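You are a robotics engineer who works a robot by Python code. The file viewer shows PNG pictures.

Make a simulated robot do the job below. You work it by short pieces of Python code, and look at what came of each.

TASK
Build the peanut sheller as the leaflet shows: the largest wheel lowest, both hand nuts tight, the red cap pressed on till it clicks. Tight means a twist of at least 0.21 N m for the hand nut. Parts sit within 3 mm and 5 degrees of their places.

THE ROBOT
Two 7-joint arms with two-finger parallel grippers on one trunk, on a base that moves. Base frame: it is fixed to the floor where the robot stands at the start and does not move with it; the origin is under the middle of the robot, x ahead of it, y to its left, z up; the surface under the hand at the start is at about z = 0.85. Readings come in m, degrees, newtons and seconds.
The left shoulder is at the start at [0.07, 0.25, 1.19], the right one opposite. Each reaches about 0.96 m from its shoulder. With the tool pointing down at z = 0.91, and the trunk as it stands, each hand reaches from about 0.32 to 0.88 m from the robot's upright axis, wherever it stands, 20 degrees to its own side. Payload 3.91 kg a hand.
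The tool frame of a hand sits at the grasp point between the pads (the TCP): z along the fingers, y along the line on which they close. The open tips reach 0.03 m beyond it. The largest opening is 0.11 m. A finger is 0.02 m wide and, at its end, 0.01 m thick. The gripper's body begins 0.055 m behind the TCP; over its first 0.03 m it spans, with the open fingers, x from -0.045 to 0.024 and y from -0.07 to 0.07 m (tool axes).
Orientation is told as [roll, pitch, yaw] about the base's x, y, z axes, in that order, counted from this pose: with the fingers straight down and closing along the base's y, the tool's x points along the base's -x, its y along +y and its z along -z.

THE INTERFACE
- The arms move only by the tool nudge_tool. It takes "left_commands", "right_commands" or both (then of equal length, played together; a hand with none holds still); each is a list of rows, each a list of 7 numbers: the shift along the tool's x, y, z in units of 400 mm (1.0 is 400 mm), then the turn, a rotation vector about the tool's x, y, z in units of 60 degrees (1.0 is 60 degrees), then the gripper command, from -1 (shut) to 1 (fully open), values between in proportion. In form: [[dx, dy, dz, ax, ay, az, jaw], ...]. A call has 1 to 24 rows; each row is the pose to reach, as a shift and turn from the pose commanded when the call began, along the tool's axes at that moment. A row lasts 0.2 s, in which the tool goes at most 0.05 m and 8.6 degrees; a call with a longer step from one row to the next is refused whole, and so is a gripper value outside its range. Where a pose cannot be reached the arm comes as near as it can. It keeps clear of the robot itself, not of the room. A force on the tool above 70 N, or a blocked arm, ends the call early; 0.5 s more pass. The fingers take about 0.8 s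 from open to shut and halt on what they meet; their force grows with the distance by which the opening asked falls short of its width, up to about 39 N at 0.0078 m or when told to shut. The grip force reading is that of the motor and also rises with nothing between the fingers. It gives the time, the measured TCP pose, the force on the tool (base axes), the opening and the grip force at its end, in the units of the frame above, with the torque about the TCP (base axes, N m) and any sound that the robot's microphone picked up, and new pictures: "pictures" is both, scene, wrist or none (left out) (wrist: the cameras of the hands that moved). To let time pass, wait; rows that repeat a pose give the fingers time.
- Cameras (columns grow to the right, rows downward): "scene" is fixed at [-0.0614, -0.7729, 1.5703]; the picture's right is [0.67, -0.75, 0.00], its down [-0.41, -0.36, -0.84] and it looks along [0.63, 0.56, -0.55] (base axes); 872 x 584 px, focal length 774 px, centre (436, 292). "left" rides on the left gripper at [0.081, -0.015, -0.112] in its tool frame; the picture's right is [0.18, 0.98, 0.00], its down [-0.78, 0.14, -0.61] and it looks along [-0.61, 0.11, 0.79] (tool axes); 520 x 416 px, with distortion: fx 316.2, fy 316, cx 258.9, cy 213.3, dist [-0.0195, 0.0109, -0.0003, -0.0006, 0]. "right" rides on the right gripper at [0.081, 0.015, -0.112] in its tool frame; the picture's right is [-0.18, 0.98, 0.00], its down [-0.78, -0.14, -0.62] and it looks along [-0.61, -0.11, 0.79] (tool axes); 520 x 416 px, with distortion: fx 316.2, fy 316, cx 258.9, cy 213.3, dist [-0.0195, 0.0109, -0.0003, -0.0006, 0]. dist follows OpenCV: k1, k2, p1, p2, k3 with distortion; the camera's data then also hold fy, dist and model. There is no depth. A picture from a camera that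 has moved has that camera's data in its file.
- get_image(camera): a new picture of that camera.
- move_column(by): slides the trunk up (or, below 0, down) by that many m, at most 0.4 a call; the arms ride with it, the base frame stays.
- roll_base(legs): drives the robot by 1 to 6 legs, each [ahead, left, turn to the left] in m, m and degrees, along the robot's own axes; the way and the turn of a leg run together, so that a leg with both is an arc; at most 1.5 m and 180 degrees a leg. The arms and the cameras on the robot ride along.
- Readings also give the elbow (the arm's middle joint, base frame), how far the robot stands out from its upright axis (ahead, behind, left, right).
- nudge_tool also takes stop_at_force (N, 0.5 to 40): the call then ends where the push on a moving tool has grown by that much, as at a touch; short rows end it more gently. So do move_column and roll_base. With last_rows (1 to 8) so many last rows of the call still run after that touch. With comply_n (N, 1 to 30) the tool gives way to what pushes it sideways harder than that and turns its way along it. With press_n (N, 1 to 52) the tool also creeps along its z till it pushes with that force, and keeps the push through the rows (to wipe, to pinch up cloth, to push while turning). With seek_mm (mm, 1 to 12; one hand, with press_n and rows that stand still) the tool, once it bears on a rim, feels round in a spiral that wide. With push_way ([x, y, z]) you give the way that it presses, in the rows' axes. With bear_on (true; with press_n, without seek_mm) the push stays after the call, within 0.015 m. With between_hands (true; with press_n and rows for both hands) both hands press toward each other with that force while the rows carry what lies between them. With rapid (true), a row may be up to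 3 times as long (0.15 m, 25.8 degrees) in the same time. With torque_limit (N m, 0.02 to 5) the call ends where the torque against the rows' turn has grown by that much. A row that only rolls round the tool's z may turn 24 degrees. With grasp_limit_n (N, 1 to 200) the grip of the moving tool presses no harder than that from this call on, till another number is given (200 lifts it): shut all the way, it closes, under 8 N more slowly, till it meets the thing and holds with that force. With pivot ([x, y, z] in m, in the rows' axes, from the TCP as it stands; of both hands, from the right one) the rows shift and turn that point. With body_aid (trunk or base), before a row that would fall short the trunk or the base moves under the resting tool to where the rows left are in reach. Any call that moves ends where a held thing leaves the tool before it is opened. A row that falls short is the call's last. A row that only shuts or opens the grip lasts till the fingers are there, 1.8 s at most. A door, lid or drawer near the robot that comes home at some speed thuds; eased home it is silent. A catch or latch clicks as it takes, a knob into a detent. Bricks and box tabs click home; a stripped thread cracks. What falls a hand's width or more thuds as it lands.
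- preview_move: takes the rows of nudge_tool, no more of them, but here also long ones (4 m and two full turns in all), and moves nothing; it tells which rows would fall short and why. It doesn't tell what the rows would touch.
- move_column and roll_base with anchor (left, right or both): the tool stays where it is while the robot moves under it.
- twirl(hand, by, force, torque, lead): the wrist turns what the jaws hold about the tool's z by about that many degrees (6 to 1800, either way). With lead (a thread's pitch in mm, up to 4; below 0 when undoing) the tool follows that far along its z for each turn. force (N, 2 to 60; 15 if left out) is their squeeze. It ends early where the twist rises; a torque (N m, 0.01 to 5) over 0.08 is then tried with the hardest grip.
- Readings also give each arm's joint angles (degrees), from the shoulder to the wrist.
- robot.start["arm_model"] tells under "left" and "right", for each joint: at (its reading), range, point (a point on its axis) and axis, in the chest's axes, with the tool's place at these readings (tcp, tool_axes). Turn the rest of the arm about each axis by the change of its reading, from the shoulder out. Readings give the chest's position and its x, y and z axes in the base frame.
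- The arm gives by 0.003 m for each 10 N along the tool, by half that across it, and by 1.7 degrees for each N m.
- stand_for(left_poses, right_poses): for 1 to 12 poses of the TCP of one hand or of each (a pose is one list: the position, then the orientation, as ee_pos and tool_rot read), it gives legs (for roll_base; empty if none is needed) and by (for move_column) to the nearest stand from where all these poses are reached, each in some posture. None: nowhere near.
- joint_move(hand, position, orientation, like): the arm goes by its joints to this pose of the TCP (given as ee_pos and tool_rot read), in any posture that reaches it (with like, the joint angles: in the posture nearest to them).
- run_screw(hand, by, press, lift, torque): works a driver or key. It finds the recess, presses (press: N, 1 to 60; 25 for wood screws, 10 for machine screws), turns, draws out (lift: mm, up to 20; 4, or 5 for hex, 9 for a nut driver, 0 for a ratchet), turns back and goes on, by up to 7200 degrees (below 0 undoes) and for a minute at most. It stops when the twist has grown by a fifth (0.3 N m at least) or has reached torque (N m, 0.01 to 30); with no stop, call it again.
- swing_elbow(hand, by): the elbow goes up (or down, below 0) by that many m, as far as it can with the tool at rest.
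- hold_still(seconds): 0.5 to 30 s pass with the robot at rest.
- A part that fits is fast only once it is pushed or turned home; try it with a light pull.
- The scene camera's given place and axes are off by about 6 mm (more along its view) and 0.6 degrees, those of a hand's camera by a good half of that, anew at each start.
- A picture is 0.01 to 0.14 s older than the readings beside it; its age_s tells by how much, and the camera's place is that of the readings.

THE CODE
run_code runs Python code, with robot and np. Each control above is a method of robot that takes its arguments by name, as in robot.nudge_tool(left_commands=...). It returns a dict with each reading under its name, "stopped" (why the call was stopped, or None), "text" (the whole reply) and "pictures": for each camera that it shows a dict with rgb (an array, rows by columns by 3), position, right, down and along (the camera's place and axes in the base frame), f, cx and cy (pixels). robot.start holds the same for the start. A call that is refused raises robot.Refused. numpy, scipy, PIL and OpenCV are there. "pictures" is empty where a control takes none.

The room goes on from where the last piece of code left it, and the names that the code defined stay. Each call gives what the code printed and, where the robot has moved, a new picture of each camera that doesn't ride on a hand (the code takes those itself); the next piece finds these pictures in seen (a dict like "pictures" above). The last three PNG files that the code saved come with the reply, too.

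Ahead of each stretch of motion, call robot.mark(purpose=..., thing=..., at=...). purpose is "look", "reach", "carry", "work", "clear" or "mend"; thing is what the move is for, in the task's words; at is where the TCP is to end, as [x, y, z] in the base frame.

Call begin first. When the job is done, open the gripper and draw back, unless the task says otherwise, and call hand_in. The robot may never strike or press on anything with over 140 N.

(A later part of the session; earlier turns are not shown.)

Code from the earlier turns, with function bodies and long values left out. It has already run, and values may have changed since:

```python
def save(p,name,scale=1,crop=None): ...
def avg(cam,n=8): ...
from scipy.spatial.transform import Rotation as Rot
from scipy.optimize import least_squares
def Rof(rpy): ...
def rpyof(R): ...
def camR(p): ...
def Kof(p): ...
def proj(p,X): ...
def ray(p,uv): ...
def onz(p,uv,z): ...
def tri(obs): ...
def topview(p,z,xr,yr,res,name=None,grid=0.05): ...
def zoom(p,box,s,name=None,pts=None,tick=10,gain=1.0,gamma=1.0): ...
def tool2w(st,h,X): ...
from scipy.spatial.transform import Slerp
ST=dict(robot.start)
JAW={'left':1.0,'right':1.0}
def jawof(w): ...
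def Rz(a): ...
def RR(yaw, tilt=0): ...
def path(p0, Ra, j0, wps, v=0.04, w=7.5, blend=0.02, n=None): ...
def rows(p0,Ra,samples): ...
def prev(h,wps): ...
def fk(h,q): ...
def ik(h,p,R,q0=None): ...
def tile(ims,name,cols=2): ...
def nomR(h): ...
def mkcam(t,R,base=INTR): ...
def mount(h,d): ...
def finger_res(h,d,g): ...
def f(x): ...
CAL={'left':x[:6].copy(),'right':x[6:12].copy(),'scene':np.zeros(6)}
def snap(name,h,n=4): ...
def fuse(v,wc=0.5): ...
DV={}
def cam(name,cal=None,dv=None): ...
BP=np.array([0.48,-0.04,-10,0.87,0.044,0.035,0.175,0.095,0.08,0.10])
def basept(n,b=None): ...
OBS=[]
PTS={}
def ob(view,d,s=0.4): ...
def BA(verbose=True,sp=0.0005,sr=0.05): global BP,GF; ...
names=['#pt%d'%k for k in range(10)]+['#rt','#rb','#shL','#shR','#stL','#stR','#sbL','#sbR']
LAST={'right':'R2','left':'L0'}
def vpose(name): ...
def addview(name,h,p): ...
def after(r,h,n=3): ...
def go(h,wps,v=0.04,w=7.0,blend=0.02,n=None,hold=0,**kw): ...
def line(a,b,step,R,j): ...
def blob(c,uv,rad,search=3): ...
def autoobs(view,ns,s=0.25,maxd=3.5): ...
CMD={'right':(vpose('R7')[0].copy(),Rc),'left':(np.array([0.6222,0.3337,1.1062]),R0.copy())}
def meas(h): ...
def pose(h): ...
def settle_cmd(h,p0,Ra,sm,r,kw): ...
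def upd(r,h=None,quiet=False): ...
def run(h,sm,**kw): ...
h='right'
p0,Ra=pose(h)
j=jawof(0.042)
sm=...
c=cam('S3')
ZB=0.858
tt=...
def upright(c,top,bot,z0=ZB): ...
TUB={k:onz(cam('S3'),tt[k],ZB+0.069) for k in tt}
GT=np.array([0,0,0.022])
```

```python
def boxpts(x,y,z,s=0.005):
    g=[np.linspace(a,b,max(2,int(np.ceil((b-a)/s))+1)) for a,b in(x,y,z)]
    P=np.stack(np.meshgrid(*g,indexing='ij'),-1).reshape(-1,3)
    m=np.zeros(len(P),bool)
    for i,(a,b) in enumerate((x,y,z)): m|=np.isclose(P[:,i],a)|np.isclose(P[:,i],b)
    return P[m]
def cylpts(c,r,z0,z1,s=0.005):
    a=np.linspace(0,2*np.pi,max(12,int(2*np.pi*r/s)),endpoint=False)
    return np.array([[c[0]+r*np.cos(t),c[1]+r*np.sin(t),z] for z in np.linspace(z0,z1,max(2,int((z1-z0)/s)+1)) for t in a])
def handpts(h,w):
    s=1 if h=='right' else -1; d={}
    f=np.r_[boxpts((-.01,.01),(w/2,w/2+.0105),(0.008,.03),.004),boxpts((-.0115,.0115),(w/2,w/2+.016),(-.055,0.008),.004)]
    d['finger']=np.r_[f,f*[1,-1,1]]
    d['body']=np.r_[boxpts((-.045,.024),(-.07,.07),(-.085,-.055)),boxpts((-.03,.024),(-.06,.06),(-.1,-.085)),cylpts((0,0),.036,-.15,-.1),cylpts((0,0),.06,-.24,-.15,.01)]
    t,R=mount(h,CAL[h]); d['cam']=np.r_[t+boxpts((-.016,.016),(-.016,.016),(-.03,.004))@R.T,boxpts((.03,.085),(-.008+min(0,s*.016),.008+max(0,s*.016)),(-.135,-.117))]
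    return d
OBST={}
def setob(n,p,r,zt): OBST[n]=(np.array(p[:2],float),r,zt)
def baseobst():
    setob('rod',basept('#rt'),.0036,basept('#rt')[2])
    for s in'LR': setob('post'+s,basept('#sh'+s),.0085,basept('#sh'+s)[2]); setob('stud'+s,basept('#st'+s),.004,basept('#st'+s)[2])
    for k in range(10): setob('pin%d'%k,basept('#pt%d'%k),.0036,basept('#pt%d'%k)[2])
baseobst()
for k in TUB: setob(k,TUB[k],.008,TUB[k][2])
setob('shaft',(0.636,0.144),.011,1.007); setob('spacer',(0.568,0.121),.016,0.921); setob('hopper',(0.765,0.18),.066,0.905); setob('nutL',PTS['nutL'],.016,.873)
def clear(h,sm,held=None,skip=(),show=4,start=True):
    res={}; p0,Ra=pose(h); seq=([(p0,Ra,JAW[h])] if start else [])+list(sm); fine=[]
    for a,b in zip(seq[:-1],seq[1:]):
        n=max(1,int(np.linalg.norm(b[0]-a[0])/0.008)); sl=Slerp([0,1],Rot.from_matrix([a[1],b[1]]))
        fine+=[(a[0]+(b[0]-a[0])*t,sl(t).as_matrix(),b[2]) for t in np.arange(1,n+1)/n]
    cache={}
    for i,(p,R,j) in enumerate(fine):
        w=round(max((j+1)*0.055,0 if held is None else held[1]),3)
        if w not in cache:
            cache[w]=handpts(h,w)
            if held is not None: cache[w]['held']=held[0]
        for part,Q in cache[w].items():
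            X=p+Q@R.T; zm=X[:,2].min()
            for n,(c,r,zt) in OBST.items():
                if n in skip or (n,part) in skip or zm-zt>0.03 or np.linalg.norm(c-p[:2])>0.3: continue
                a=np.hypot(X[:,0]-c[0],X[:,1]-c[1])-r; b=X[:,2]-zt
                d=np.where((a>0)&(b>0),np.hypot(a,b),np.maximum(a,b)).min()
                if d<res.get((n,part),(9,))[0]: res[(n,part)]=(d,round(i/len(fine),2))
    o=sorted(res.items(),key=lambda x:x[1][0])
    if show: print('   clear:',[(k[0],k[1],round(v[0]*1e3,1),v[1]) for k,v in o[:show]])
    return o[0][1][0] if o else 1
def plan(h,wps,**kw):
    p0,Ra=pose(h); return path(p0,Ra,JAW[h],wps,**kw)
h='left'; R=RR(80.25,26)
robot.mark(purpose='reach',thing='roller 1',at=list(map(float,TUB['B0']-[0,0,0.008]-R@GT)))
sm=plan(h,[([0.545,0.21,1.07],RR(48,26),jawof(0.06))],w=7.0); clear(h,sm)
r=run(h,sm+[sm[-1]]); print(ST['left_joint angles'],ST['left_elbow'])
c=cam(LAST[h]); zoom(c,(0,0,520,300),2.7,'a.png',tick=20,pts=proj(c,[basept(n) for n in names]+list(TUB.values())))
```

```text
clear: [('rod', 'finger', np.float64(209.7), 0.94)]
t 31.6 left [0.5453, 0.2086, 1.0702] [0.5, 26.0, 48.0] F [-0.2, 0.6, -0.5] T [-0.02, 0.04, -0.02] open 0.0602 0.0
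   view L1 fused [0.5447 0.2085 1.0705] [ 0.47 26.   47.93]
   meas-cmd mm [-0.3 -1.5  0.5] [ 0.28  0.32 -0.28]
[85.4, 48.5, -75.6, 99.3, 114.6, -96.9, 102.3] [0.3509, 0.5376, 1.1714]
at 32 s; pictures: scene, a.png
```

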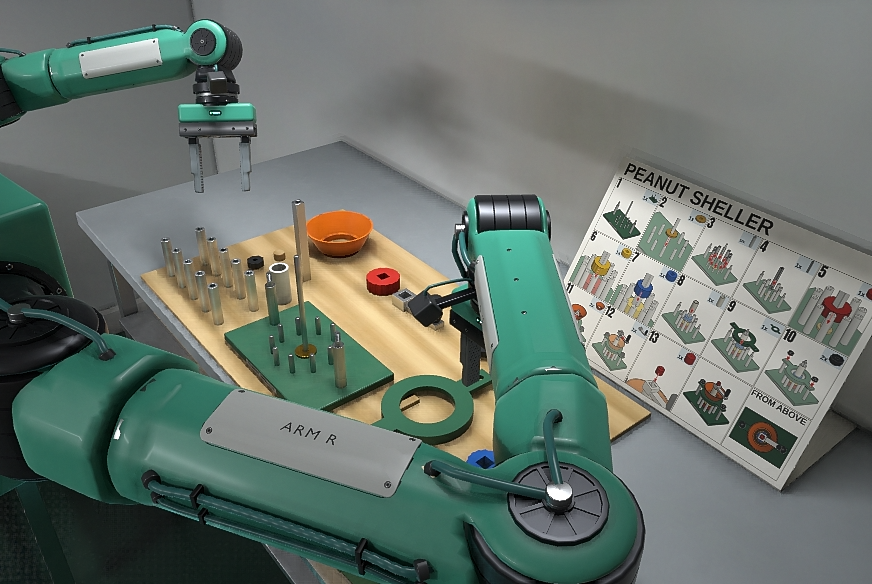

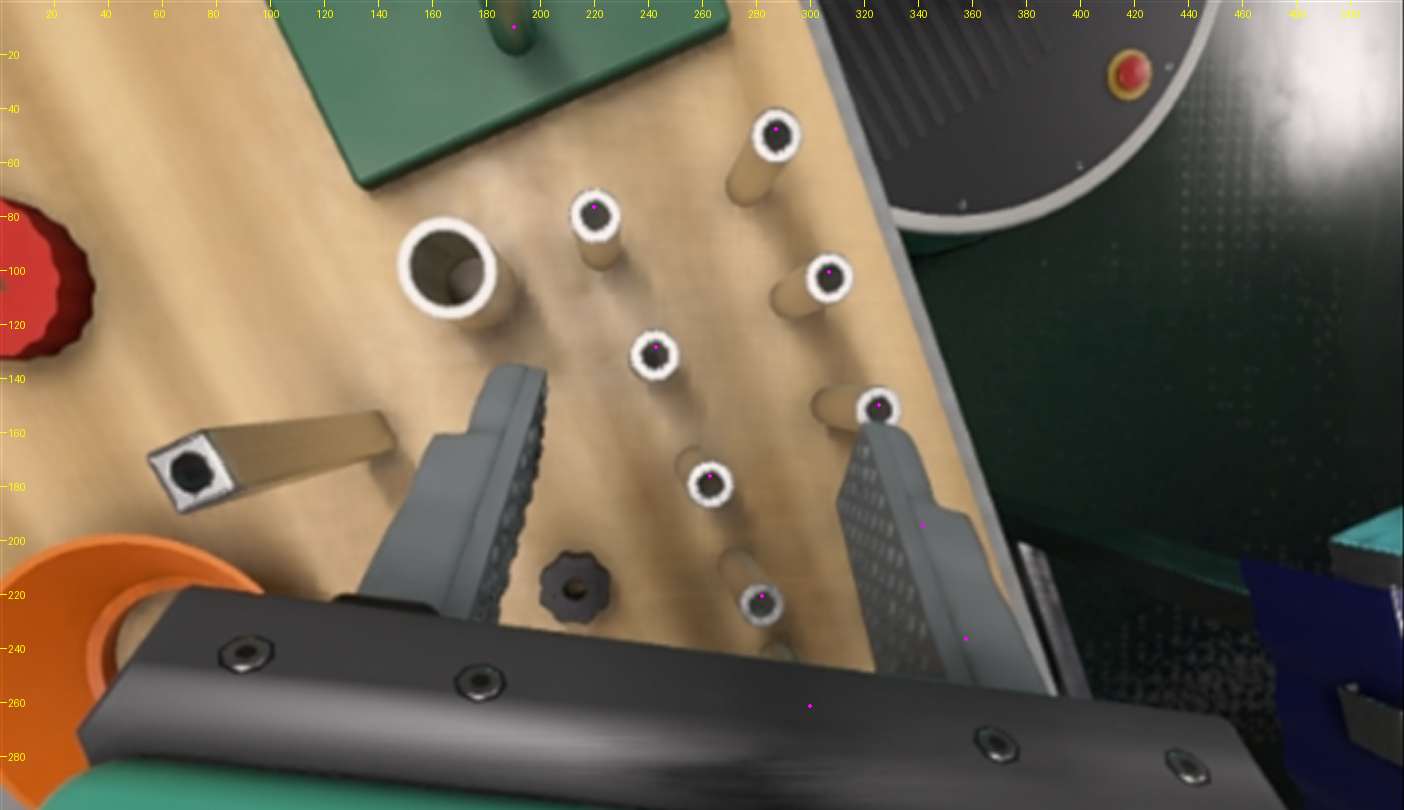

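```python
from scipy.ndimage import map_coordinates
from scipy.optimize import minimize
def samp(g,uv): return map_coordinates(g,[uv[:,1],uv[:,0]],order=1,mode='nearest')
ANG=np.linspace(0,2*np.pi,48,endpoint=False)
def circ(X,r,A=np.eye(3)): return np.asarray(X)+(np.c_[r*np.cos(ANG),r*np.sin(ANG),0*ANG])@A.T
def ringfit(c,X,ri=0.0047,ro=0.008,search=0.005,wo=0.4):
    g=c['rgb'].min(2); X=np.array(X,float); e=0.0008
    def sc(d):
        Y=X+[d[0],d[1],0]; s=lambda r:samp(g,proj(c,circ(Y,r)))
        return -((s(ri+e)-s(ri-e)).mean()+wo*(s(ro-e)-s(ro+e)).mean())
    gs_=np.arange(-search,search+1e-9,0.001); d0=min(((a,b) for a in gs_ for b in gs_),key=sc)
    s=minimize(sc,d0,method='Nelder-Mead',options=dict(xatol=2e-5,fatol=1e-2,initial_simplex=np.array(d0)+np.array([[0,0],[5e-4,0],[0,5e-4]])))
    Y=X+[s.x[0],s.x[1],0]; return Y,proj(c,Y)[0],-s.fun
c=cam('L1')
for k in('A0','A1','A2','B0','B1','B2','B3'):
    Y,u,q=ringfit(c,TUB[k]); print(k,((Y-TUB[k])*1e3).round(1),u.round(1),round(q)); ob('L1',{k:u},0.3)
ob('S3',tt,0.45); ob('S3',{'shaft':(297.3,201.5),'spacer':(278.4,267.3)},0.45)
ob('R8',{'A0':(454.1,9.3),'B0':(471.2,91.2),'spacer':(473.3,153.2)},0.4)
ob('L1',{'shaft':(70.8,174.7),'spacer':(165.4,99.0),'nutL':(212.7,217.8)},0.5)
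ob('R10',{'blue':(262.8,93.4),'nutR':(464.3,217.3)},0.6)
BA()
```

```text
A0 [0.9 1.7 0. ] [287.6  50.1] 164
A1 [1.  1.6 0. ] [307.2 102.8] 163
A2 [0.9 1.4 0. ] [325.4 151.9] 112
B0 [0.9 2.2 0. ] [220.4  79.8] 158
B1 [1.6 1.9 0. ] [242.5 131.4] 160
B2 [1.4 2.3 0. ] [263.  179.3] 160
B3 [1.9 2.4 0. ] [282.1 223.7] 78
L0 rms 0.33 {} [-0.1 -0.2  0. ]
L1 rms 0.09 {} [-0.3  0.   0.1]
R0 rms 0.29 {} [-0.1 -0.3  0.3]
R1 rms 0.36 {} [0.7 0.2 0.1]
R10 rms 0.20 {} [-0.4  0.  -0.2]
R2 rms 0.13 {} [-0.1  0.2 -0.2]
R5 rms 0.23 {} [-0.3  0.2 -0.3]
R6 rms 0.09 {} [ 0.3  0.  -0.2]
R7 rms 0.19 {} [-0.3 -0.2  0.2]
R8 rms 0.16 {} [0.5 0.1 0.3]
R9 rms 0.23 {} [ 0.3 -0.1 -0.2]
S1 rms 0.22 {} 
S2 rms 0.27 {} 
S3 rms 0.16 {} 
left [ 0.2554 -0.4597 -7.2135] [-0.373  -0.2299  0.0794]
right [-6.1382  3.0853  2.7143] [ 0.1038 -0.3255 -0.0831]
scene [-8.864  -4.3666  5.2   ] [-0.5358 -0.4017 -0.0968]
BP [ 0.4888 -0.0341 -9.7634  0.8735  0.0481  0.03    0.1645  0.095   0.0697  0.0921] 
sd [0.0003 0.0003 0.055  0.0009 0.0001 0.0003 0.0005 0.0002 0.0005 0.0004]
{'A0': [0.4586, 0.1455, 0.9265], 'A1': [0.4667, 0.191, 0.9268], 'A2': [0.4747, 0.2364, 0.9269], 'B0': [0.5199, 0.1349, 0.9266], 'B1': [0.5278, 0.1804, 0.9264], 'B2': [0.5358, 0.2258, 0.9263], 'B3': [0.5437, 0.2714, 0.9259], 'bcNR': [0.3204, -0.4003, 0.8578], 'blue': [0.4865, -0.3733, 0.8798], 'brN': [0.4306, -0.2271, 0.8741], 'brc1': [0.4138, -0.2382, 0.8742], 'brc2': [0.4186, -0.211, 0.8739], 'brc3': [0.4608, -0.2472, 0.8745], 'cap': [0.3756, -0.1999, 0.8698], 'nutL': [0.604, 0.2389, 0.8724], 'nutR': [0.678, -0.2203, 0.8748], 'peg': [0.6516, 0.2333, 0.8696], 'shaft': [0.6364, 0.1441, 1.0064], 'spacer': [0.5681, 0.1216, 0.9206], 'washer': [0.4218, -0.3591, 0.8621]}
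at 32 s; pictures: none, as the robot has not moved
```

```python
ks=['A0','A1','A2','B0','B1','B2','B3']
A_=np.array([[1,k[0]=='B',int(k[1])] for k in ks],float); co=np.linalg.lstsq(A_,np.array([PTS[k] for k in ks]),rcond=None)[0]
for k in TUB: TUB[k]=np.array([1,k[0]=='B',int(k[1])],float)@co; TUB[k][2]=0.9265; setob(k,TUB[k],.008,.9265)
print(co); baseobst()
h='left'; R=RR(80.25,26); g=TUB['B0']-[0,0,0.009]-R@GT
sm=plan(h,[(g+[0.002,0.008,0.07],R,jawof(0.036)),(g+[0,0,0.035],R,jawof(0.034))]); sm+=line(g+[0,0,0.035],g+[0,0,0.026],0.003,R,jawof(0.034)); clear(h,sm)
r=run(h,sm); print(ST['left_joint angles'],ST['left_elbow'])
c=cam(LAST[h]); zoom(c,(0,0,520,300),2.7,'a.png',tick=20,pts=proj(c,[basept(n) for n in names]+list(TUB.values())))
for k in('A0','A1','B0','B1'):
    Y,u,q=ringfit(c,TUB[k]); print(k,((Y-TUB[k])*1e3).round(1),u.round(1),round(q))
```

```text
[[ 0.4587  0.1455  0.9268]
 [ 0.0612 -0.0106 -0.0004]
 [ 0.008   0.0455 -0.0001]]
   clear: [('B0', 'finger', np.float64(11.3), 0.94), ('spacer', 'finger', np.float64(14.1), 0.94), ('A0', 'finger', np.float64(27.5), 0.94), ('shaft', 'body', np.float64(32.8), 0.94)]
t 34.1 left [0.5194, 0.1442, 0.9643] [0.3, 25.9, 80.3] F [0.3, -0.4, -0.8] T [0.01, 0.0, -0.03] open 0.0347 0.1
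   view L2 fused [0.5195 0.1439 0.9645] [ 0.3  25.85 80.21]
   meas-cmd mm [-2.  -0.5  1.3] [ 0.19  0.24 -0.17]
[76.0, 49.7, -80.4, 112.0, 97.8, -72.3, 139.3] [0.3357, 0.538, 1.1263]
A0 [-0.5 -0.4  0. ] [356.7 182.9] 144
A1 [-4.6 -3.7  0. ] [346.9 250.6] 12
B0 [-0.3 -0.4  0. ] [253.2 167. ] 203
B1 [-0.5 -0.6  0. ] [241.5 243.4] 21
at 34 s; pictures: scene, a.png
```

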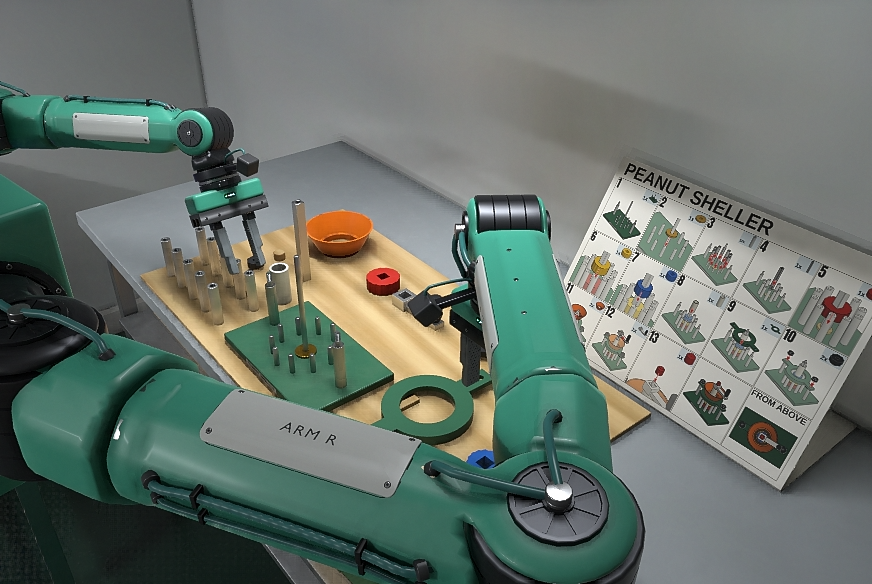

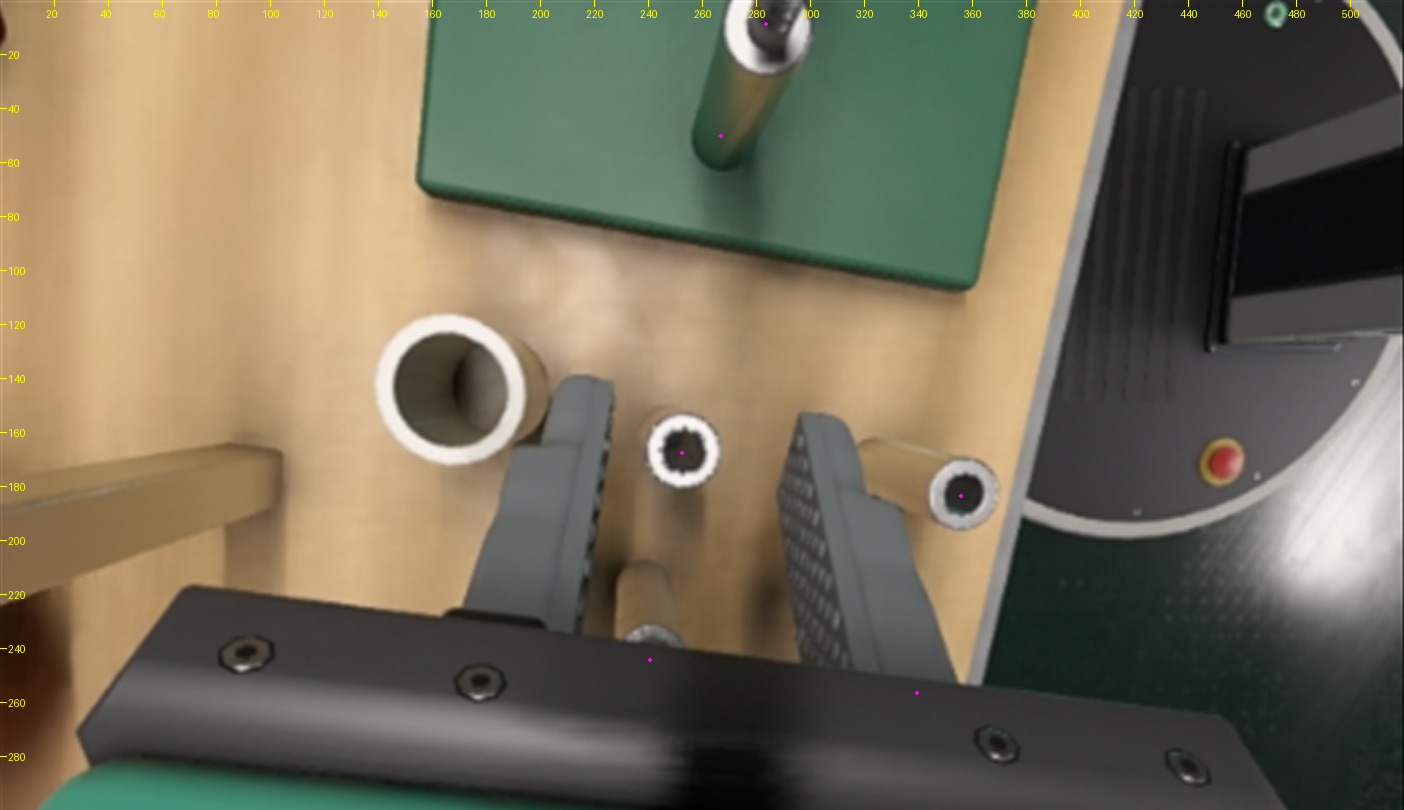

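```python
def rebase(h,gp_=1.0,gr=1.0):
    p,R=CMD[h]; pm,Rm=meas(h)
    CMD[h]=(p+gp_*(pm-p),Rot.from_rotvec(gr*Rot.from_matrix(Rm@R.T).as_rotvec()).as_matrix()@R)
ob('L2',{'A0':(356.7,182.9),'B0':(253.2,167.0)},0.3); ob('L2',{'spacer':(167.1,144.3)},0.5); BA(False)
h='left'; rebase(h,0.8,0.8); p0,Ra=pose(h)
g=PTS['B0']*[1,1,0]+[0,0,0.9265-0.009]-R@GT
j=jawof(0.028)
sm=line(p0,g+[0,0,0.018],0.005,R,j)+line(g+[0,0,0.018],g,0.005,R,j)+[(g,R,-1.0)]
clear(h,sm[:-1])
r=run(h,sm,grasp_limit_n=15)
c=cam(LAST[h]); zoom(c,(170,100,350,240),7,'a.png')
Y,u,q=ringfit(c,TUB['B0']); print(((Y-TUB['B0'])*1e3).round(1),u.round(1),round(q)); pm,Rm=meas(h); print(Rm.T@(Y-pm))
```

```text
clear: [('B0', 'finger', np.float64(6.0), 0.33), ('spacer', 'finger', np.float64(9.3), 0.5), ('B1', 'finger', np.float64(22.2), 0.83), ('A0', 'finger', np.float64(24.7), 0.83)]
t 36.6 left [0.5214, 0.1441, 0.937] [-0.1, 26.0, 80.3] F [0.1, -1.1, 1.7] T [-0.05, 0.0, -0.01] open 0.0153 14.3
   view L3 fused [0.521  0.1445 0.9368] [ 0.03 25.93 80.36]
   meas-cmd mm [-0.4  0.2 -0.5] [0.08 0.02 0.09]
[-0.6  0.4  0. ] [261.1 171.9] 214
[0.0039 0.0002 0.0133]
at 37 s; pictures: scene, a.png
```

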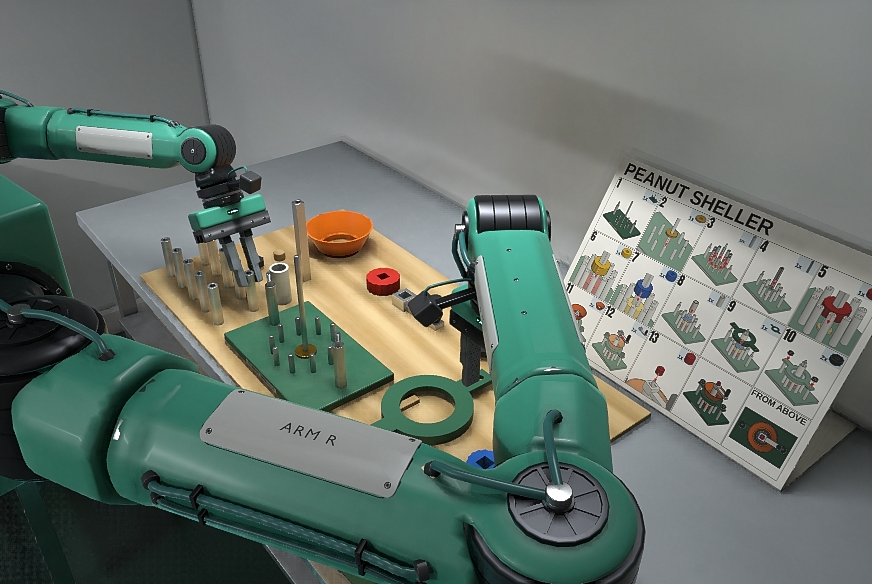

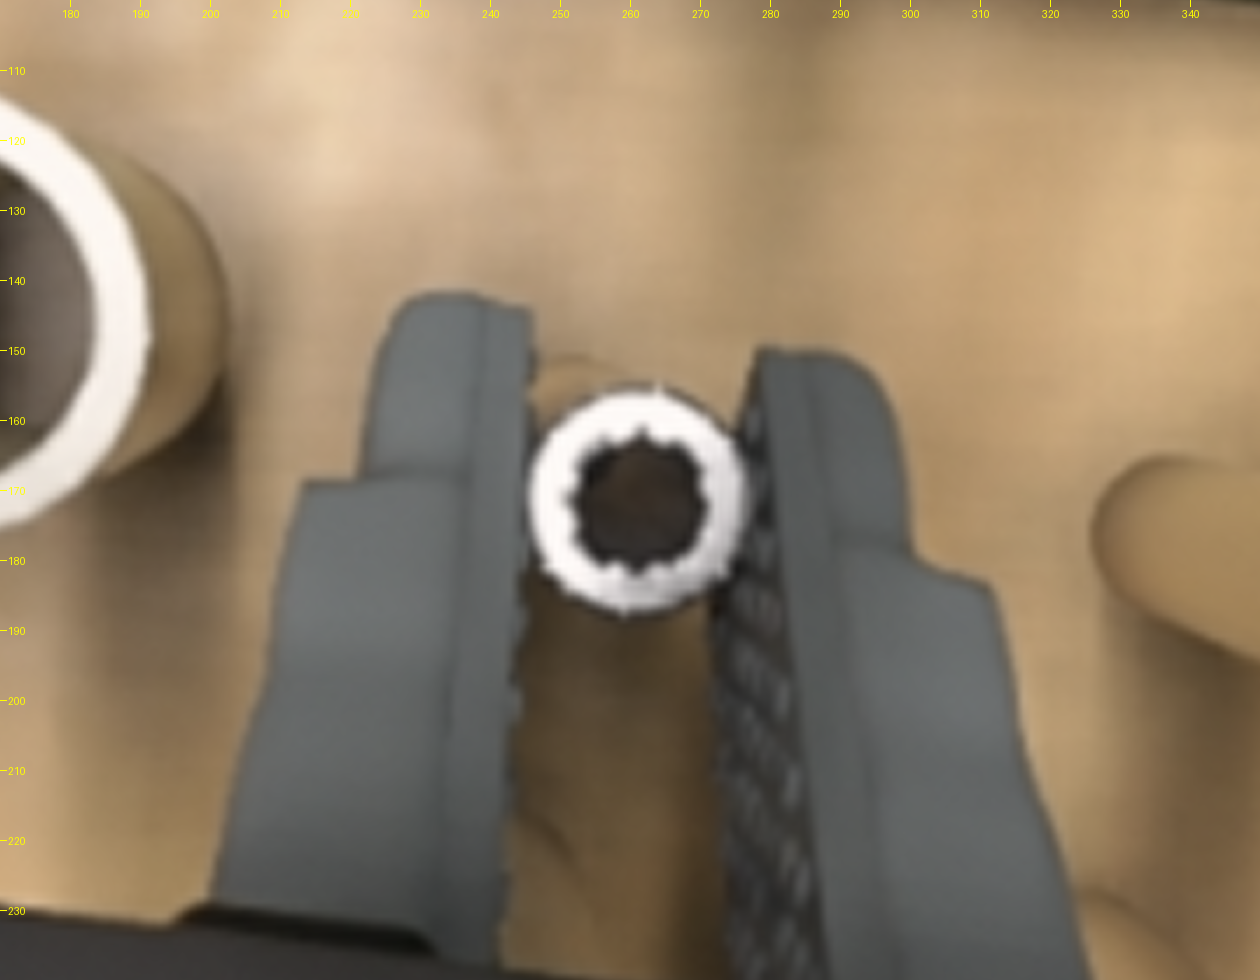

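```python
TL=0.0685
def tube_inhand(h,X):
    c=cam(LAST[h]); Y,u,q=ringfit(c,X,search=0.004); pm,Rm=meas(h)
    top=Rm.T@(Y-pm); ax=Rm.T@np.array([0,0,-1.]); print('   in hand',(top*1e3).round(1),'px',u.round(1),'q',round(q),'moved',((Y-X)*1e3).round(1))
    a=np.cross(ax,[0,1,0]); a/=np.linalg.norm(a); b=np.cross(ax,a)
    pts=np.array([top+ax*t+0.008*(np.cos(f)*a+np.sin(f)*b) for t in np.linspace(0,TL,12) for f in np.linspace(0,6.28,10,endpoint=False)])
    return dict(top=top,ax=ax,bot=top+ax*TL,pts=pts,u=u)
H=tube_inhand('left',TUB['B0']); del OBST['B0']
def carry_tube(k,R,via=None,zc=0.982,gap=0.005):
    h='left'; p0,Ra=pose(h); pt=basept('#pt%d'%k); b0=p0+Ra@H['bot']
    B=[(np.r_[b0[:2],zc],Ra)]+[(np.r_[v[:2],zc if len(v)<3 else v[2]],R) for v in(via or[])]+[(np.r_[pt[:2],zc],R),(pt+[0,0,gap+0.016],R)]
    sm=plan(h,[(b-Rr@H['bot'],Rr) for b,Rr in B],v=0.035,blend=0.025)
    e=pt+[0,0,gap]-R@H['bot']; sm+=line(sm[-1][0],e,0.004,R,-1)
    d=clear(h,sm,held=(H['pts'],0.016),skip=[('pin%d'%k,'held')]); return sm,d
sm,d=carry_tube(0,R); print(len(sm),d)
robot.mark(purpose='carry',thing='roller 1 onto its pin',at=list(map(float,sm[-1][0]-[0,0,0.035])))
if d>0.004:
    r=run('left',sm); print(ST['left_joint angles'])
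    c=cam(LAST[h]); pm,Rm=meas(h); zoom(c,(60,0,460,270),3.5,'a.png',tick=20,pts=proj(c,[basept(n) for n in names]+[pm+Rm@H['top'],pm+Rm@H['bot']]))
    zoom(snap('tmp','scene',6),(260,230,400,400),6,'b.png')
```

```text
in hand [ 3.9  0.2 13.3] px [261.1 171.9] q 214 moved [-0.6  0.4  0. ]
   clear: [('rod', 'body', np.float64(12.6), 0.98), ('spacer', 'finger', np.float64(15.3), 0.0), ('studL', 'held', np.float64(19.0), 0.48), ('pin9', 'held', np.float64(19.3), 0.98)]
16 0.012587982798950572
t 40.1 left [0.5375, -0.0326, 0.9869] [-0.1, 26.0, 80.3] F [0.1, 0.3, 0.2] T [0.03, 0.0, -0.02] open 0.0153 14.3
   view L4 fused [ 0.5378 -0.033   0.9873] [-0.05 26.03 80.28]
   meas-cmd mm [-0.2  0.1 -0. ] [-0.04 -0.04  0.05]
[81.2, 25.4, -83.5, 101.7, 93.5, -70.4, 154.3]
at 40 s; pictures: scene, a.png, b.png
```

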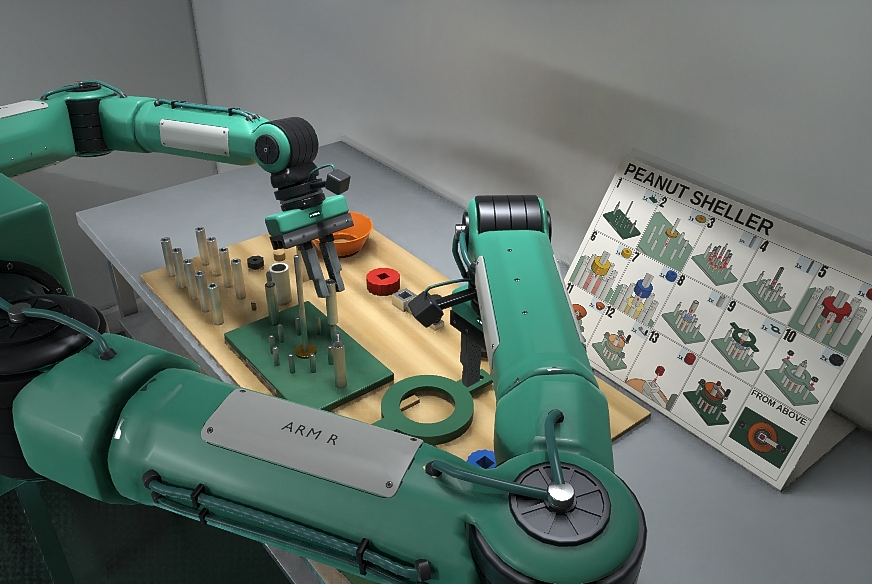

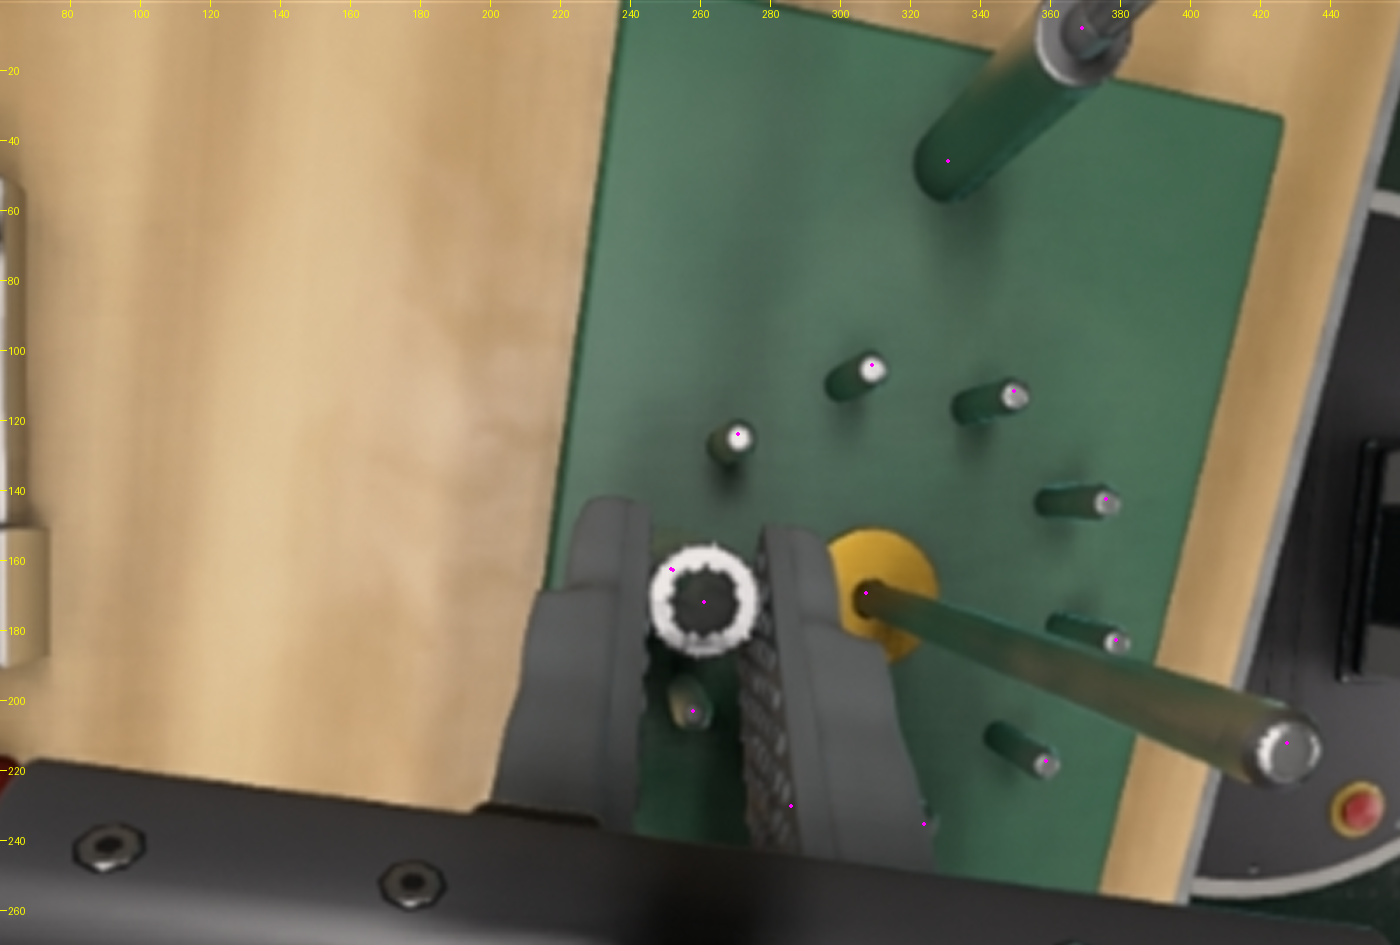

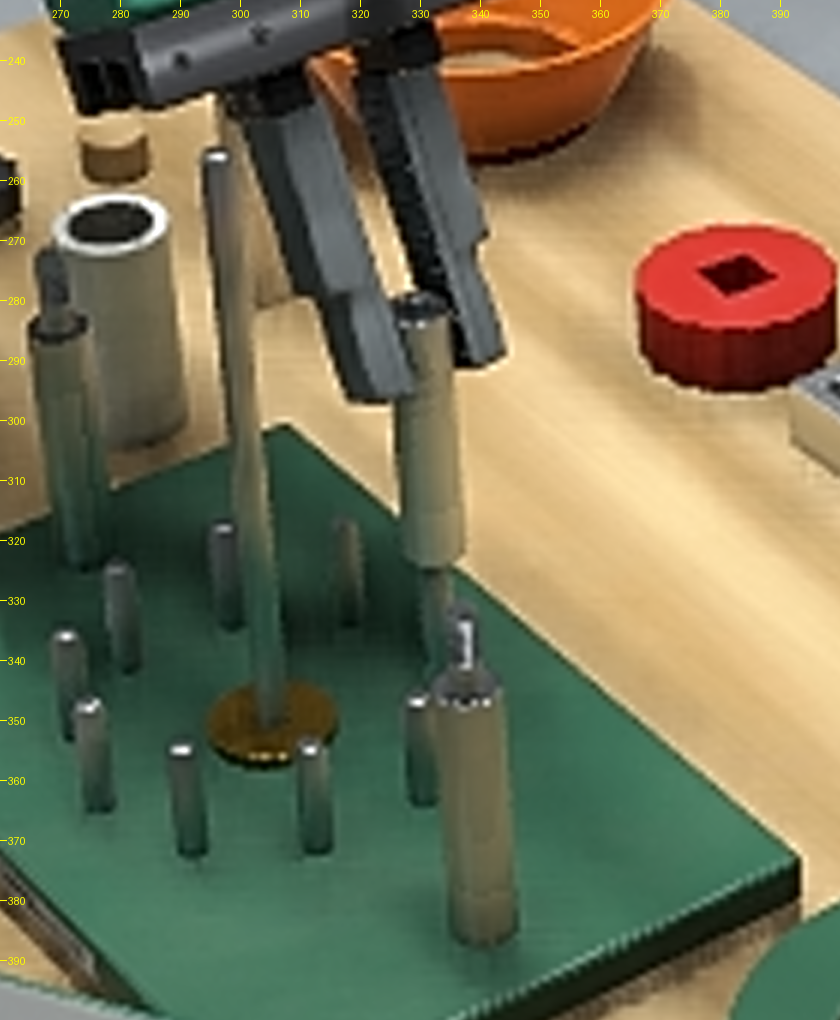

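```python
autoobs('L4',['#pt%d'%k for k in(9,8,7,6,5,4)]); ob('L4',{'#rt':(427.3,213.9)},0.6); BA(False)
print(CAL['left'][:3]*1e3,np.degrees(CAL['left'][3:]),BP,DV['L4'][:3]*1e3)
def retop(h):
    # in-hand place of the roller's top, from the latest picture and calibration
    pm,Rm=meas(h); Y,u,q=ringfit(cam(LAST[h]),pm+Rm@H['top'],search=0.002)
    print('   top moved in hand px',(u-H['u']).round(1),'q',round(q)); return Y+Rm@H['ax']*TL
h='left'; b=retop(h); pt=basept('#pt0'); e=pt-b; print(e*1e3)
p0,Ra=pose(h); a=p0+[e[0],e[1],0]; zt=e[2]
sm=line(p0,a+[0,0,zt+0.002],0.002,Ra,-1); sm+=line(sm[-1][0],a+[0,0,zt-0.004],0.002,Ra,-1); sm+=line(sm[-1][0],a+[0,0,zt-0.026],0.005,Ra,-1); sm+=line(sm[-1][0],a+[0,0,zt-0.034],0.0012,Ra,-1)
clear(h,sm,held=(H['pts'],0.016),skip=[('pin0','held')])
r=run(h,sm,stop_at_force=4)
pm,Rm=meas(h); print(pm+Rm@H['bot']-basept('#pb0')); retop(h)
zoom(snap('tmp','scene',6),(260,230,400,400),6,'b.png')
```

```text
#pt9 (array([0.1, 1. ]), np.float64(0.76)); #pt8 (array([0.2, 1.1]), np.float64(0.83)); #pt7 (array([-0.1,  1.2]), np.float64(0.84)); #pt6 (array([-0.2,  1.2]), np.float64(0.8)); #pt5 (array([-0.6,  0.7]), np.float64(0.65)); #pt4 (array([0. , 0.9]), np.float64(0.84)); 
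[ 0.3201 -0.4936 -7.2125] [-0.3631 -0.1981  0.0651] [ 0.4887 -0.034  -9.771   0.8736  0.0481  0.03    0.1644  0.095   0.0697  0.0921] [ 0.0103 -0.389   0.159 ]
   top moved in hand px [-0.  -0.1] q 183
[-0.0055  0.6825 -5.2431]
   clear: [('rod', 'body', np.float64(9.2), 0.29), ('pin0', 'finger', np.float64(14.7), 0.94), ('pin1', 'held', np.float64(18.0), 0.82), ('pin9', 'held', np.float64(19.2), 0.12)]
t 43.9 left [0.538, -0.0334, 0.9537] [0.0, 26.0, 80.3] F [-1.1, 1.2, -0.2] T [0.05, 0.07, 0.0] open 0.0153 14.2
    ["stopped in row 16 (left hand): the force on the tool changed by as much as was asked; the commanded pose now lies on the row's line, as far along as the tool got"]
   view L5 fused [ 0.5377 -0.033   0.9534] [ 0.04 25.95 80.26]
   meas-cmd mm [-0.3 -0.7  0. ] [ 0.06  0.02 -0.  ]
[-0.0002  0.      0.0011]
   top moved in hand px [-0.  -0.1] q 197
at 44 s; pictures: scene, b.png
```

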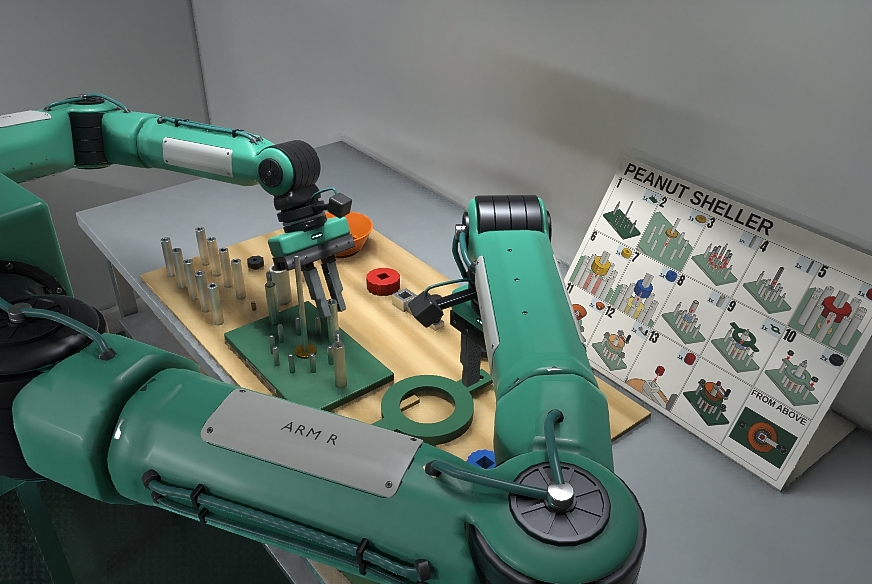

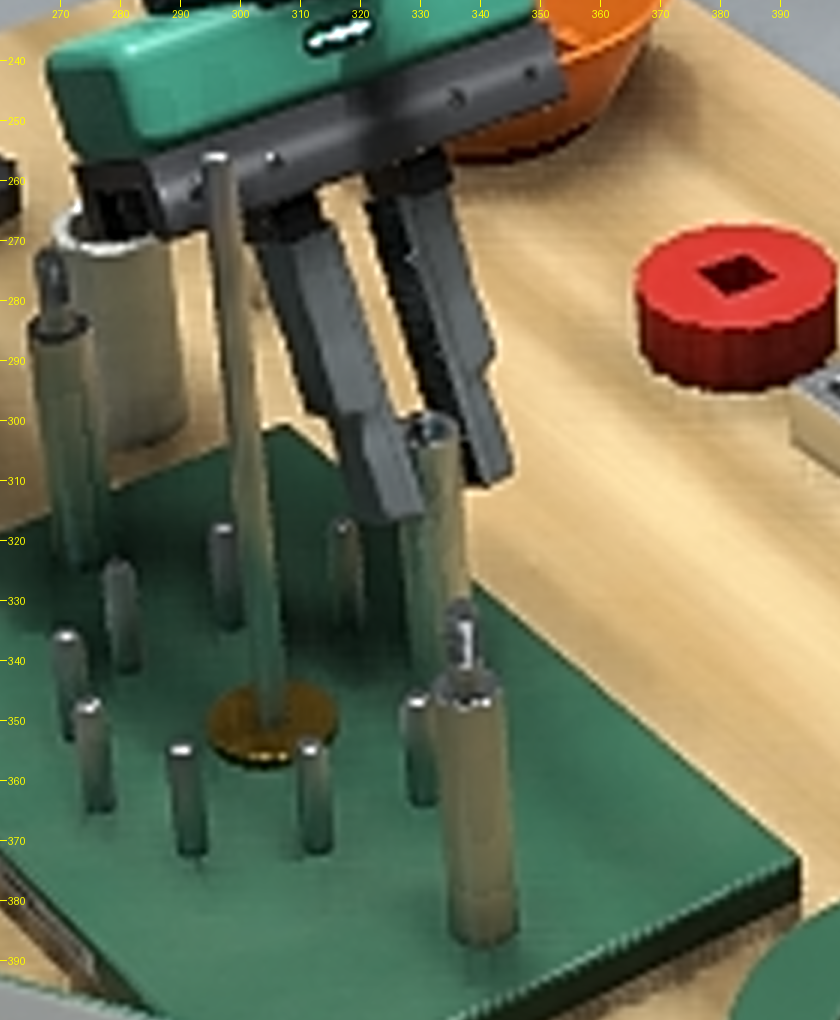

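```python
def clear2(h,sm,held=None,skip=()):
    # clearance of the cruising part only
    p0=pose(h)[0]; p1=sm[-1][0]
    idx=[i for i,s in enumerate(sm) if np.linalg.norm((s[0]-p0)[:2])>0.006 and np.linalg.norm((s[0]-p1)[:2])>0.006]
    return clear(h,sm[max(idx[0]-1,0):idx[-1]+2],held,skip,show=0,start=False)
def pick_tube(name,R,n):
    global H
    h='left'; rebase(h,0.5,0.4); p0,Ra=pose(h); g=TUB[name]-[0,0,0.009]-R@GT
    j1=jawof(0.025); j2=jawof(0.032); lean=-(Ra[:,2]*[1,1,0]); lean/=np.linalg.norm(lean)
    for zc in np.arange(1.025,1.12,0.01):
        sm=[(p0,Ra,j1)]+path(p0,Ra,j1,[(p0+[0,0,0.025],Ra),(np.r_[(p0+lean*0.005)[:2],zc],Ra),(np.r_[g[:2],min(zc,1.04)],R,j2),(g+[0,0,0.032],R)],v=0.038,blend=0.025)
        sm+=line(g+[0,0,0.032],g+[0,0,0.012],0.007,R,j2)+line(g+[0,0,0.012],g,0.004,R,jawof(0.028))
        if clear2(h,sm)>0.011: break
    d=clear(h,sm); sm+=[(g,R,-1.0)]; print('zc',round(zc,3),'rows',len(sm)); assert d>0.002
    robot.mark(purpose='reach',thing='roller %d'%n,at=list(map(float,g)))
    r=run(h,sm,grasp_limit_n=15); assert not r['stopped'] and 0.013<ST['left_opening']<0.018
    H=tube_inhand(h,TUB[name]); del OBST[name]
setob('tube0',basept('#pb0'),0.009,0.943)
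pick_tube('A0',R,2)
c=cam(LAST[h]); zoom(c,(170,100,350,240),5,'a.png')
```

```text
clear: [('tube0', 'finger', np.float64(3.4), 0.03), ('A0', 'finger', np.float64(6.0), 0.93), ('rod', 'body', np.float64(8.8), 0.0), ('rod', 'finger', np.float64(12.6), 0.17)]
zc 1.025 rows 18
t 49.2 left [0.46, 0.1546, 0.9364] [0.0, 26.0, 80.3] F [-0.3, -0.6, -0.4] T [0.02, 0.0, -0.01] open 0.0153 15.1
   view L6 fused [0.4605 0.1547 0.9371] [ 0.   25.99 80.29]
   meas-cmd mm [ 0.1 -0.3 -0.2] [0.01 0.   0.04]
   in hand [ 4.3  0.2 13.9] px [261.2 171. ] q 222 moved [-0.2 -0.6  0. ]
at 49 s; pictures: scene, a.png
```

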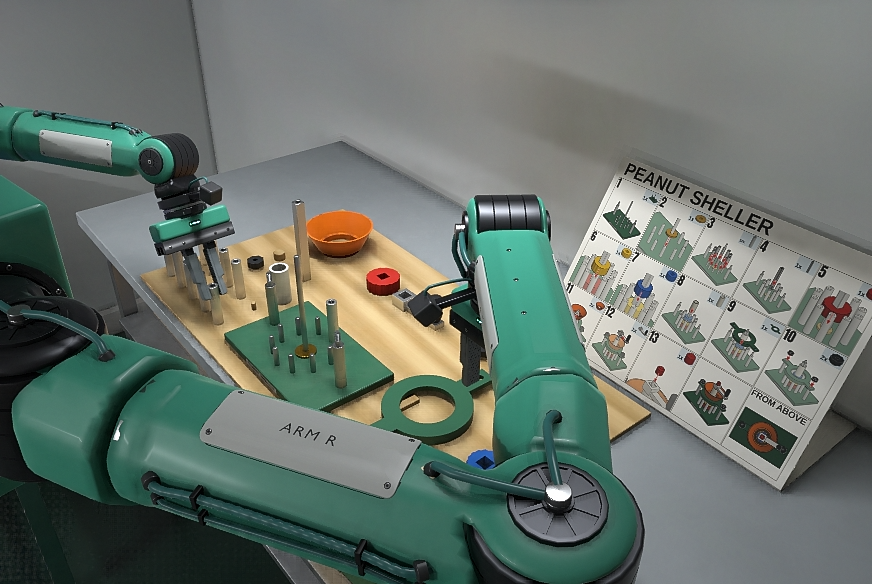

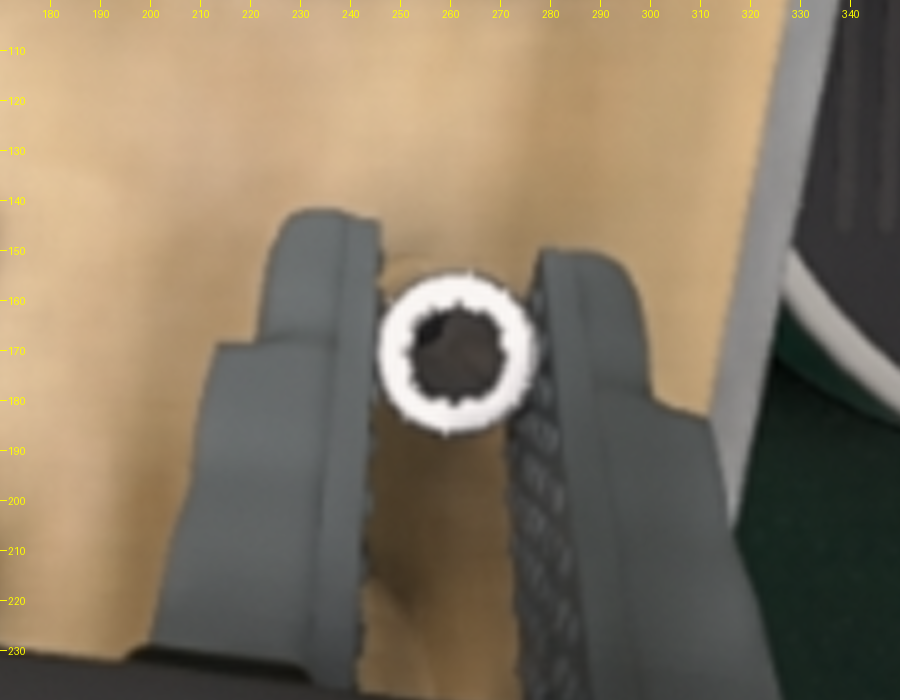

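```python
def dvfit(view,sp=0.0006,sr=0.05):
    o=[x for x in OBS if x[0]==view and(x[1][0]=='#' or x[1] in PTS)]
    if not o: return
    X=[basept(x[1]) if x[1][0]=='#' else PTS[x[1]] for x in o]; U=np.array([x[2] for x in o]); S=np.array([x[3] for x in o])[:,None]
    sg=np.array([sp]*3+[np.radians(sr)]*3)
    s=least_squares(lambda d:np.r_[((proj(cam(view,dv=d),X)-U)/S).ravel(),d/sg],np.zeros(6),x_scale=sg,loss='soft_l1',f_scale=1.5)
    DV[view]=s.x; print('   dv',(s.x[:3]*1e3).round(1),'n',len(o),'res',np.abs(proj(cam(view),X)-U).max().round(1))
def autoobs(view,ns,s=0.3,maxd=3.0):
    c=cam(view); out={}; msg=[]
    for n in ns:
        X=basept(n); u=proj(c,X)[0]; d=(X-c['position'])@c['along']; rr={'p':0.0025,'r':0.003,'s':0.004}[n[1]]*c['f']/d
        b=blob(c,u,rr*1.3) if d>0.03 else None
        if b is not None and np.linalg.norm(b[0]-u)<maxd and 0.68*rr<b[1]<0.95*rr: out[n]=b[0]; msg.append('%s %s'%(n,(b[0]-u).round(1)))
    print('   seen',', '.join(msg)); ob(view,out,s); return out
DONE=[0]
def carry_tube(k,R,n,gap=0.005):
    h='left'; p0,Ra=pose(h); pt=basept('#pt%d'%k); b0=p0+Ra@H['bot']; held=(H['pts'],0.016); best=None
    rod=basept('#rt'); out=(pt-rod)*[1,1,0]; out/=np.linalg.norm(out); d0=(b0-rod)*[1,1,0]; d0/=np.linalg.norm(d0); side=np.cross([0,0,1],d0); side*=np.sign(side@out)
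    cands=[(0.982,[]),(0.982,[rod+side*0.065]),(0.982,[rod+side*0.08]),(1.02,[]),(1.06,[])]
    for zc,via in cands:
        B=[(np.r_[b0[:2],zc],Ra)]+[(np.r_[v[:2],zc],R) for v in via]+[(np.r_[pt[:2],zc],R),(pt+[0,0,gap+0.016],R)]
        sm=plan(h,[(b-Rr@H['bot'],Rr) for b,Rr in B],v=0.035,blend=0.025)
        e=pt+[0,0,gap]-R@H['bot']; sm+=line(sm[-1][0],e,0.004,R,-1)
        if clear2(h,sm,held)>0.012: break
    d=clear(h,sm,held=held,skip=[('pin%d'%k,'held')]); print('zc',zc,'via',len(via),'rows',len(sm)); assert d>0.003
    robot.mark(purpose='carry',thing='roller %d onto its pin'%n,at=list(map(float,e-[0,0,0.034])))
    r=run(h,sm); assert not r['stopped']
    autoobs(LAST[h],['#pt%d'%i for i in range(10) if i not in DONE+[k]]+['#stL','#stR']); dvfit(LAST[h])
    c=cam(LAST[h]); pm,Rm=meas(h); zoom(c,(60,0,460,270),3,'a.png',tick=20,pts=proj(c,[basept(n) for n in names]+[pm+Rm@H['top'],pm+Rm@H['bot']]))
def insert_tube(k):
    h='left'; b=retop(h); pt=basept('#pt%d'%k); e=pt-b; print('   offset mm',(e*1e3).round(1)); assert np.linalg.norm(e[:2])<0.003
    p0,Ra=pose(h); pm=meas(h)[0]
    a=p0+np.r_[e[:2]+0.3*(pm-p0)[:2],0]; zt=e[2]
    sm=line(p0,a+[0,0,zt+0.002],0.002,Ra,-1); sm+=line(sm[-1][0],a+[0,0,zt-0.004],0.002,Ra,-1); sm+=line(sm[-1][0],a+[0,0,zt-0.0265],0.005,Ra,-1); sm+=line(sm[-1][0],a+[0,0,zt-0.0285],0.001,Ra,-1)
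    clear(h,sm,held=(H['pts'],0.016),skip=[('pin%d'%k,'held')])
    r=run(h,sm,stop_at_force=4)
    d=retop(h)-basept('#pb%d'%k); print('   bottom vs pin foot mm',(d*1e3).round(1))
    ok=d[2]<0.0035
    if ok: DONE.append(k); setob('tube%d'%k,basept('#pb%d'%k),0.009,0.943)
    return ok
carry_tube(5,R,2); print(insert_tube(5))
zoom(snap('tmp','scene',4),(230,230,400,400),6,'b.png')
```

```text
clear: [('rod', 'body', np.float64(13.2), 0.97), ('pin4', 'held', np.float64(19.3), 0.97), ('pin6', 'held', np.float64(19.4), 0.97), ('rod', 'finger', np.float64(20.4), 0.85)]
zc 0.982 via 0 rows 16
t 52.6 left [0.4422, -0.0167, 0.9862] [0.0, 26.0, 80.3] F [-0.4, 1.0, 0.2] T [0.0, 0.04, -0.01] open 0.0153 14.8
   view L7 fused [ 0.4425 -0.0164  0.9867] [-0.07 25.99 80.23]
   meas-cmd mm [-0.7 -0.3 -1. ] [ 0.   -0.06  0.01]
   seen #pt1 [0.7 1.5], #pt2 [0.6 1.5], #pt3 [0.4 1.5], #pt6 [0.5 1.8], #pt7 [0.7 1.8], #pt8 [0.8 1.8], #pt9 [0.8 1.7]
   dv [ 0.3 -1.1  0. ] n 7 res 0.2
   top moved in hand px [ 0.  -0.1] q 206
   offset mm [ 0.3  1.4 -4.1]
   clear: [('rod', 'body', np.float64(10.1), 0.42), ('pin4', 'held', np.float64(17.6), 0.75), ('pin6', 'held', np.float64(19.6), 0.0), ('rod', 'finger', np.float64(20.4), 0.0)]
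t 55.3 left [0.4447, -0.0157, 0.9546] [0.0, 26.0, 80.4] F [-0.5, 1.2, -0.8] T [0.01, 0.03, -0.02] open 0.0153 15.2
   view L8 fused [ 0.4436 -0.0156  0.9553] [ 0.03 25.96 80.31]
   meas-cmd mm [ 0.3 -0.5  0.2] [0.04 0.02 0.04]
   top moved in hand px [-0. -0.] q 205
   bottom vs pin foot mm [0.4 0.5 2.6]
True
at 55 s; pictures: scene, a.png, b.png
```

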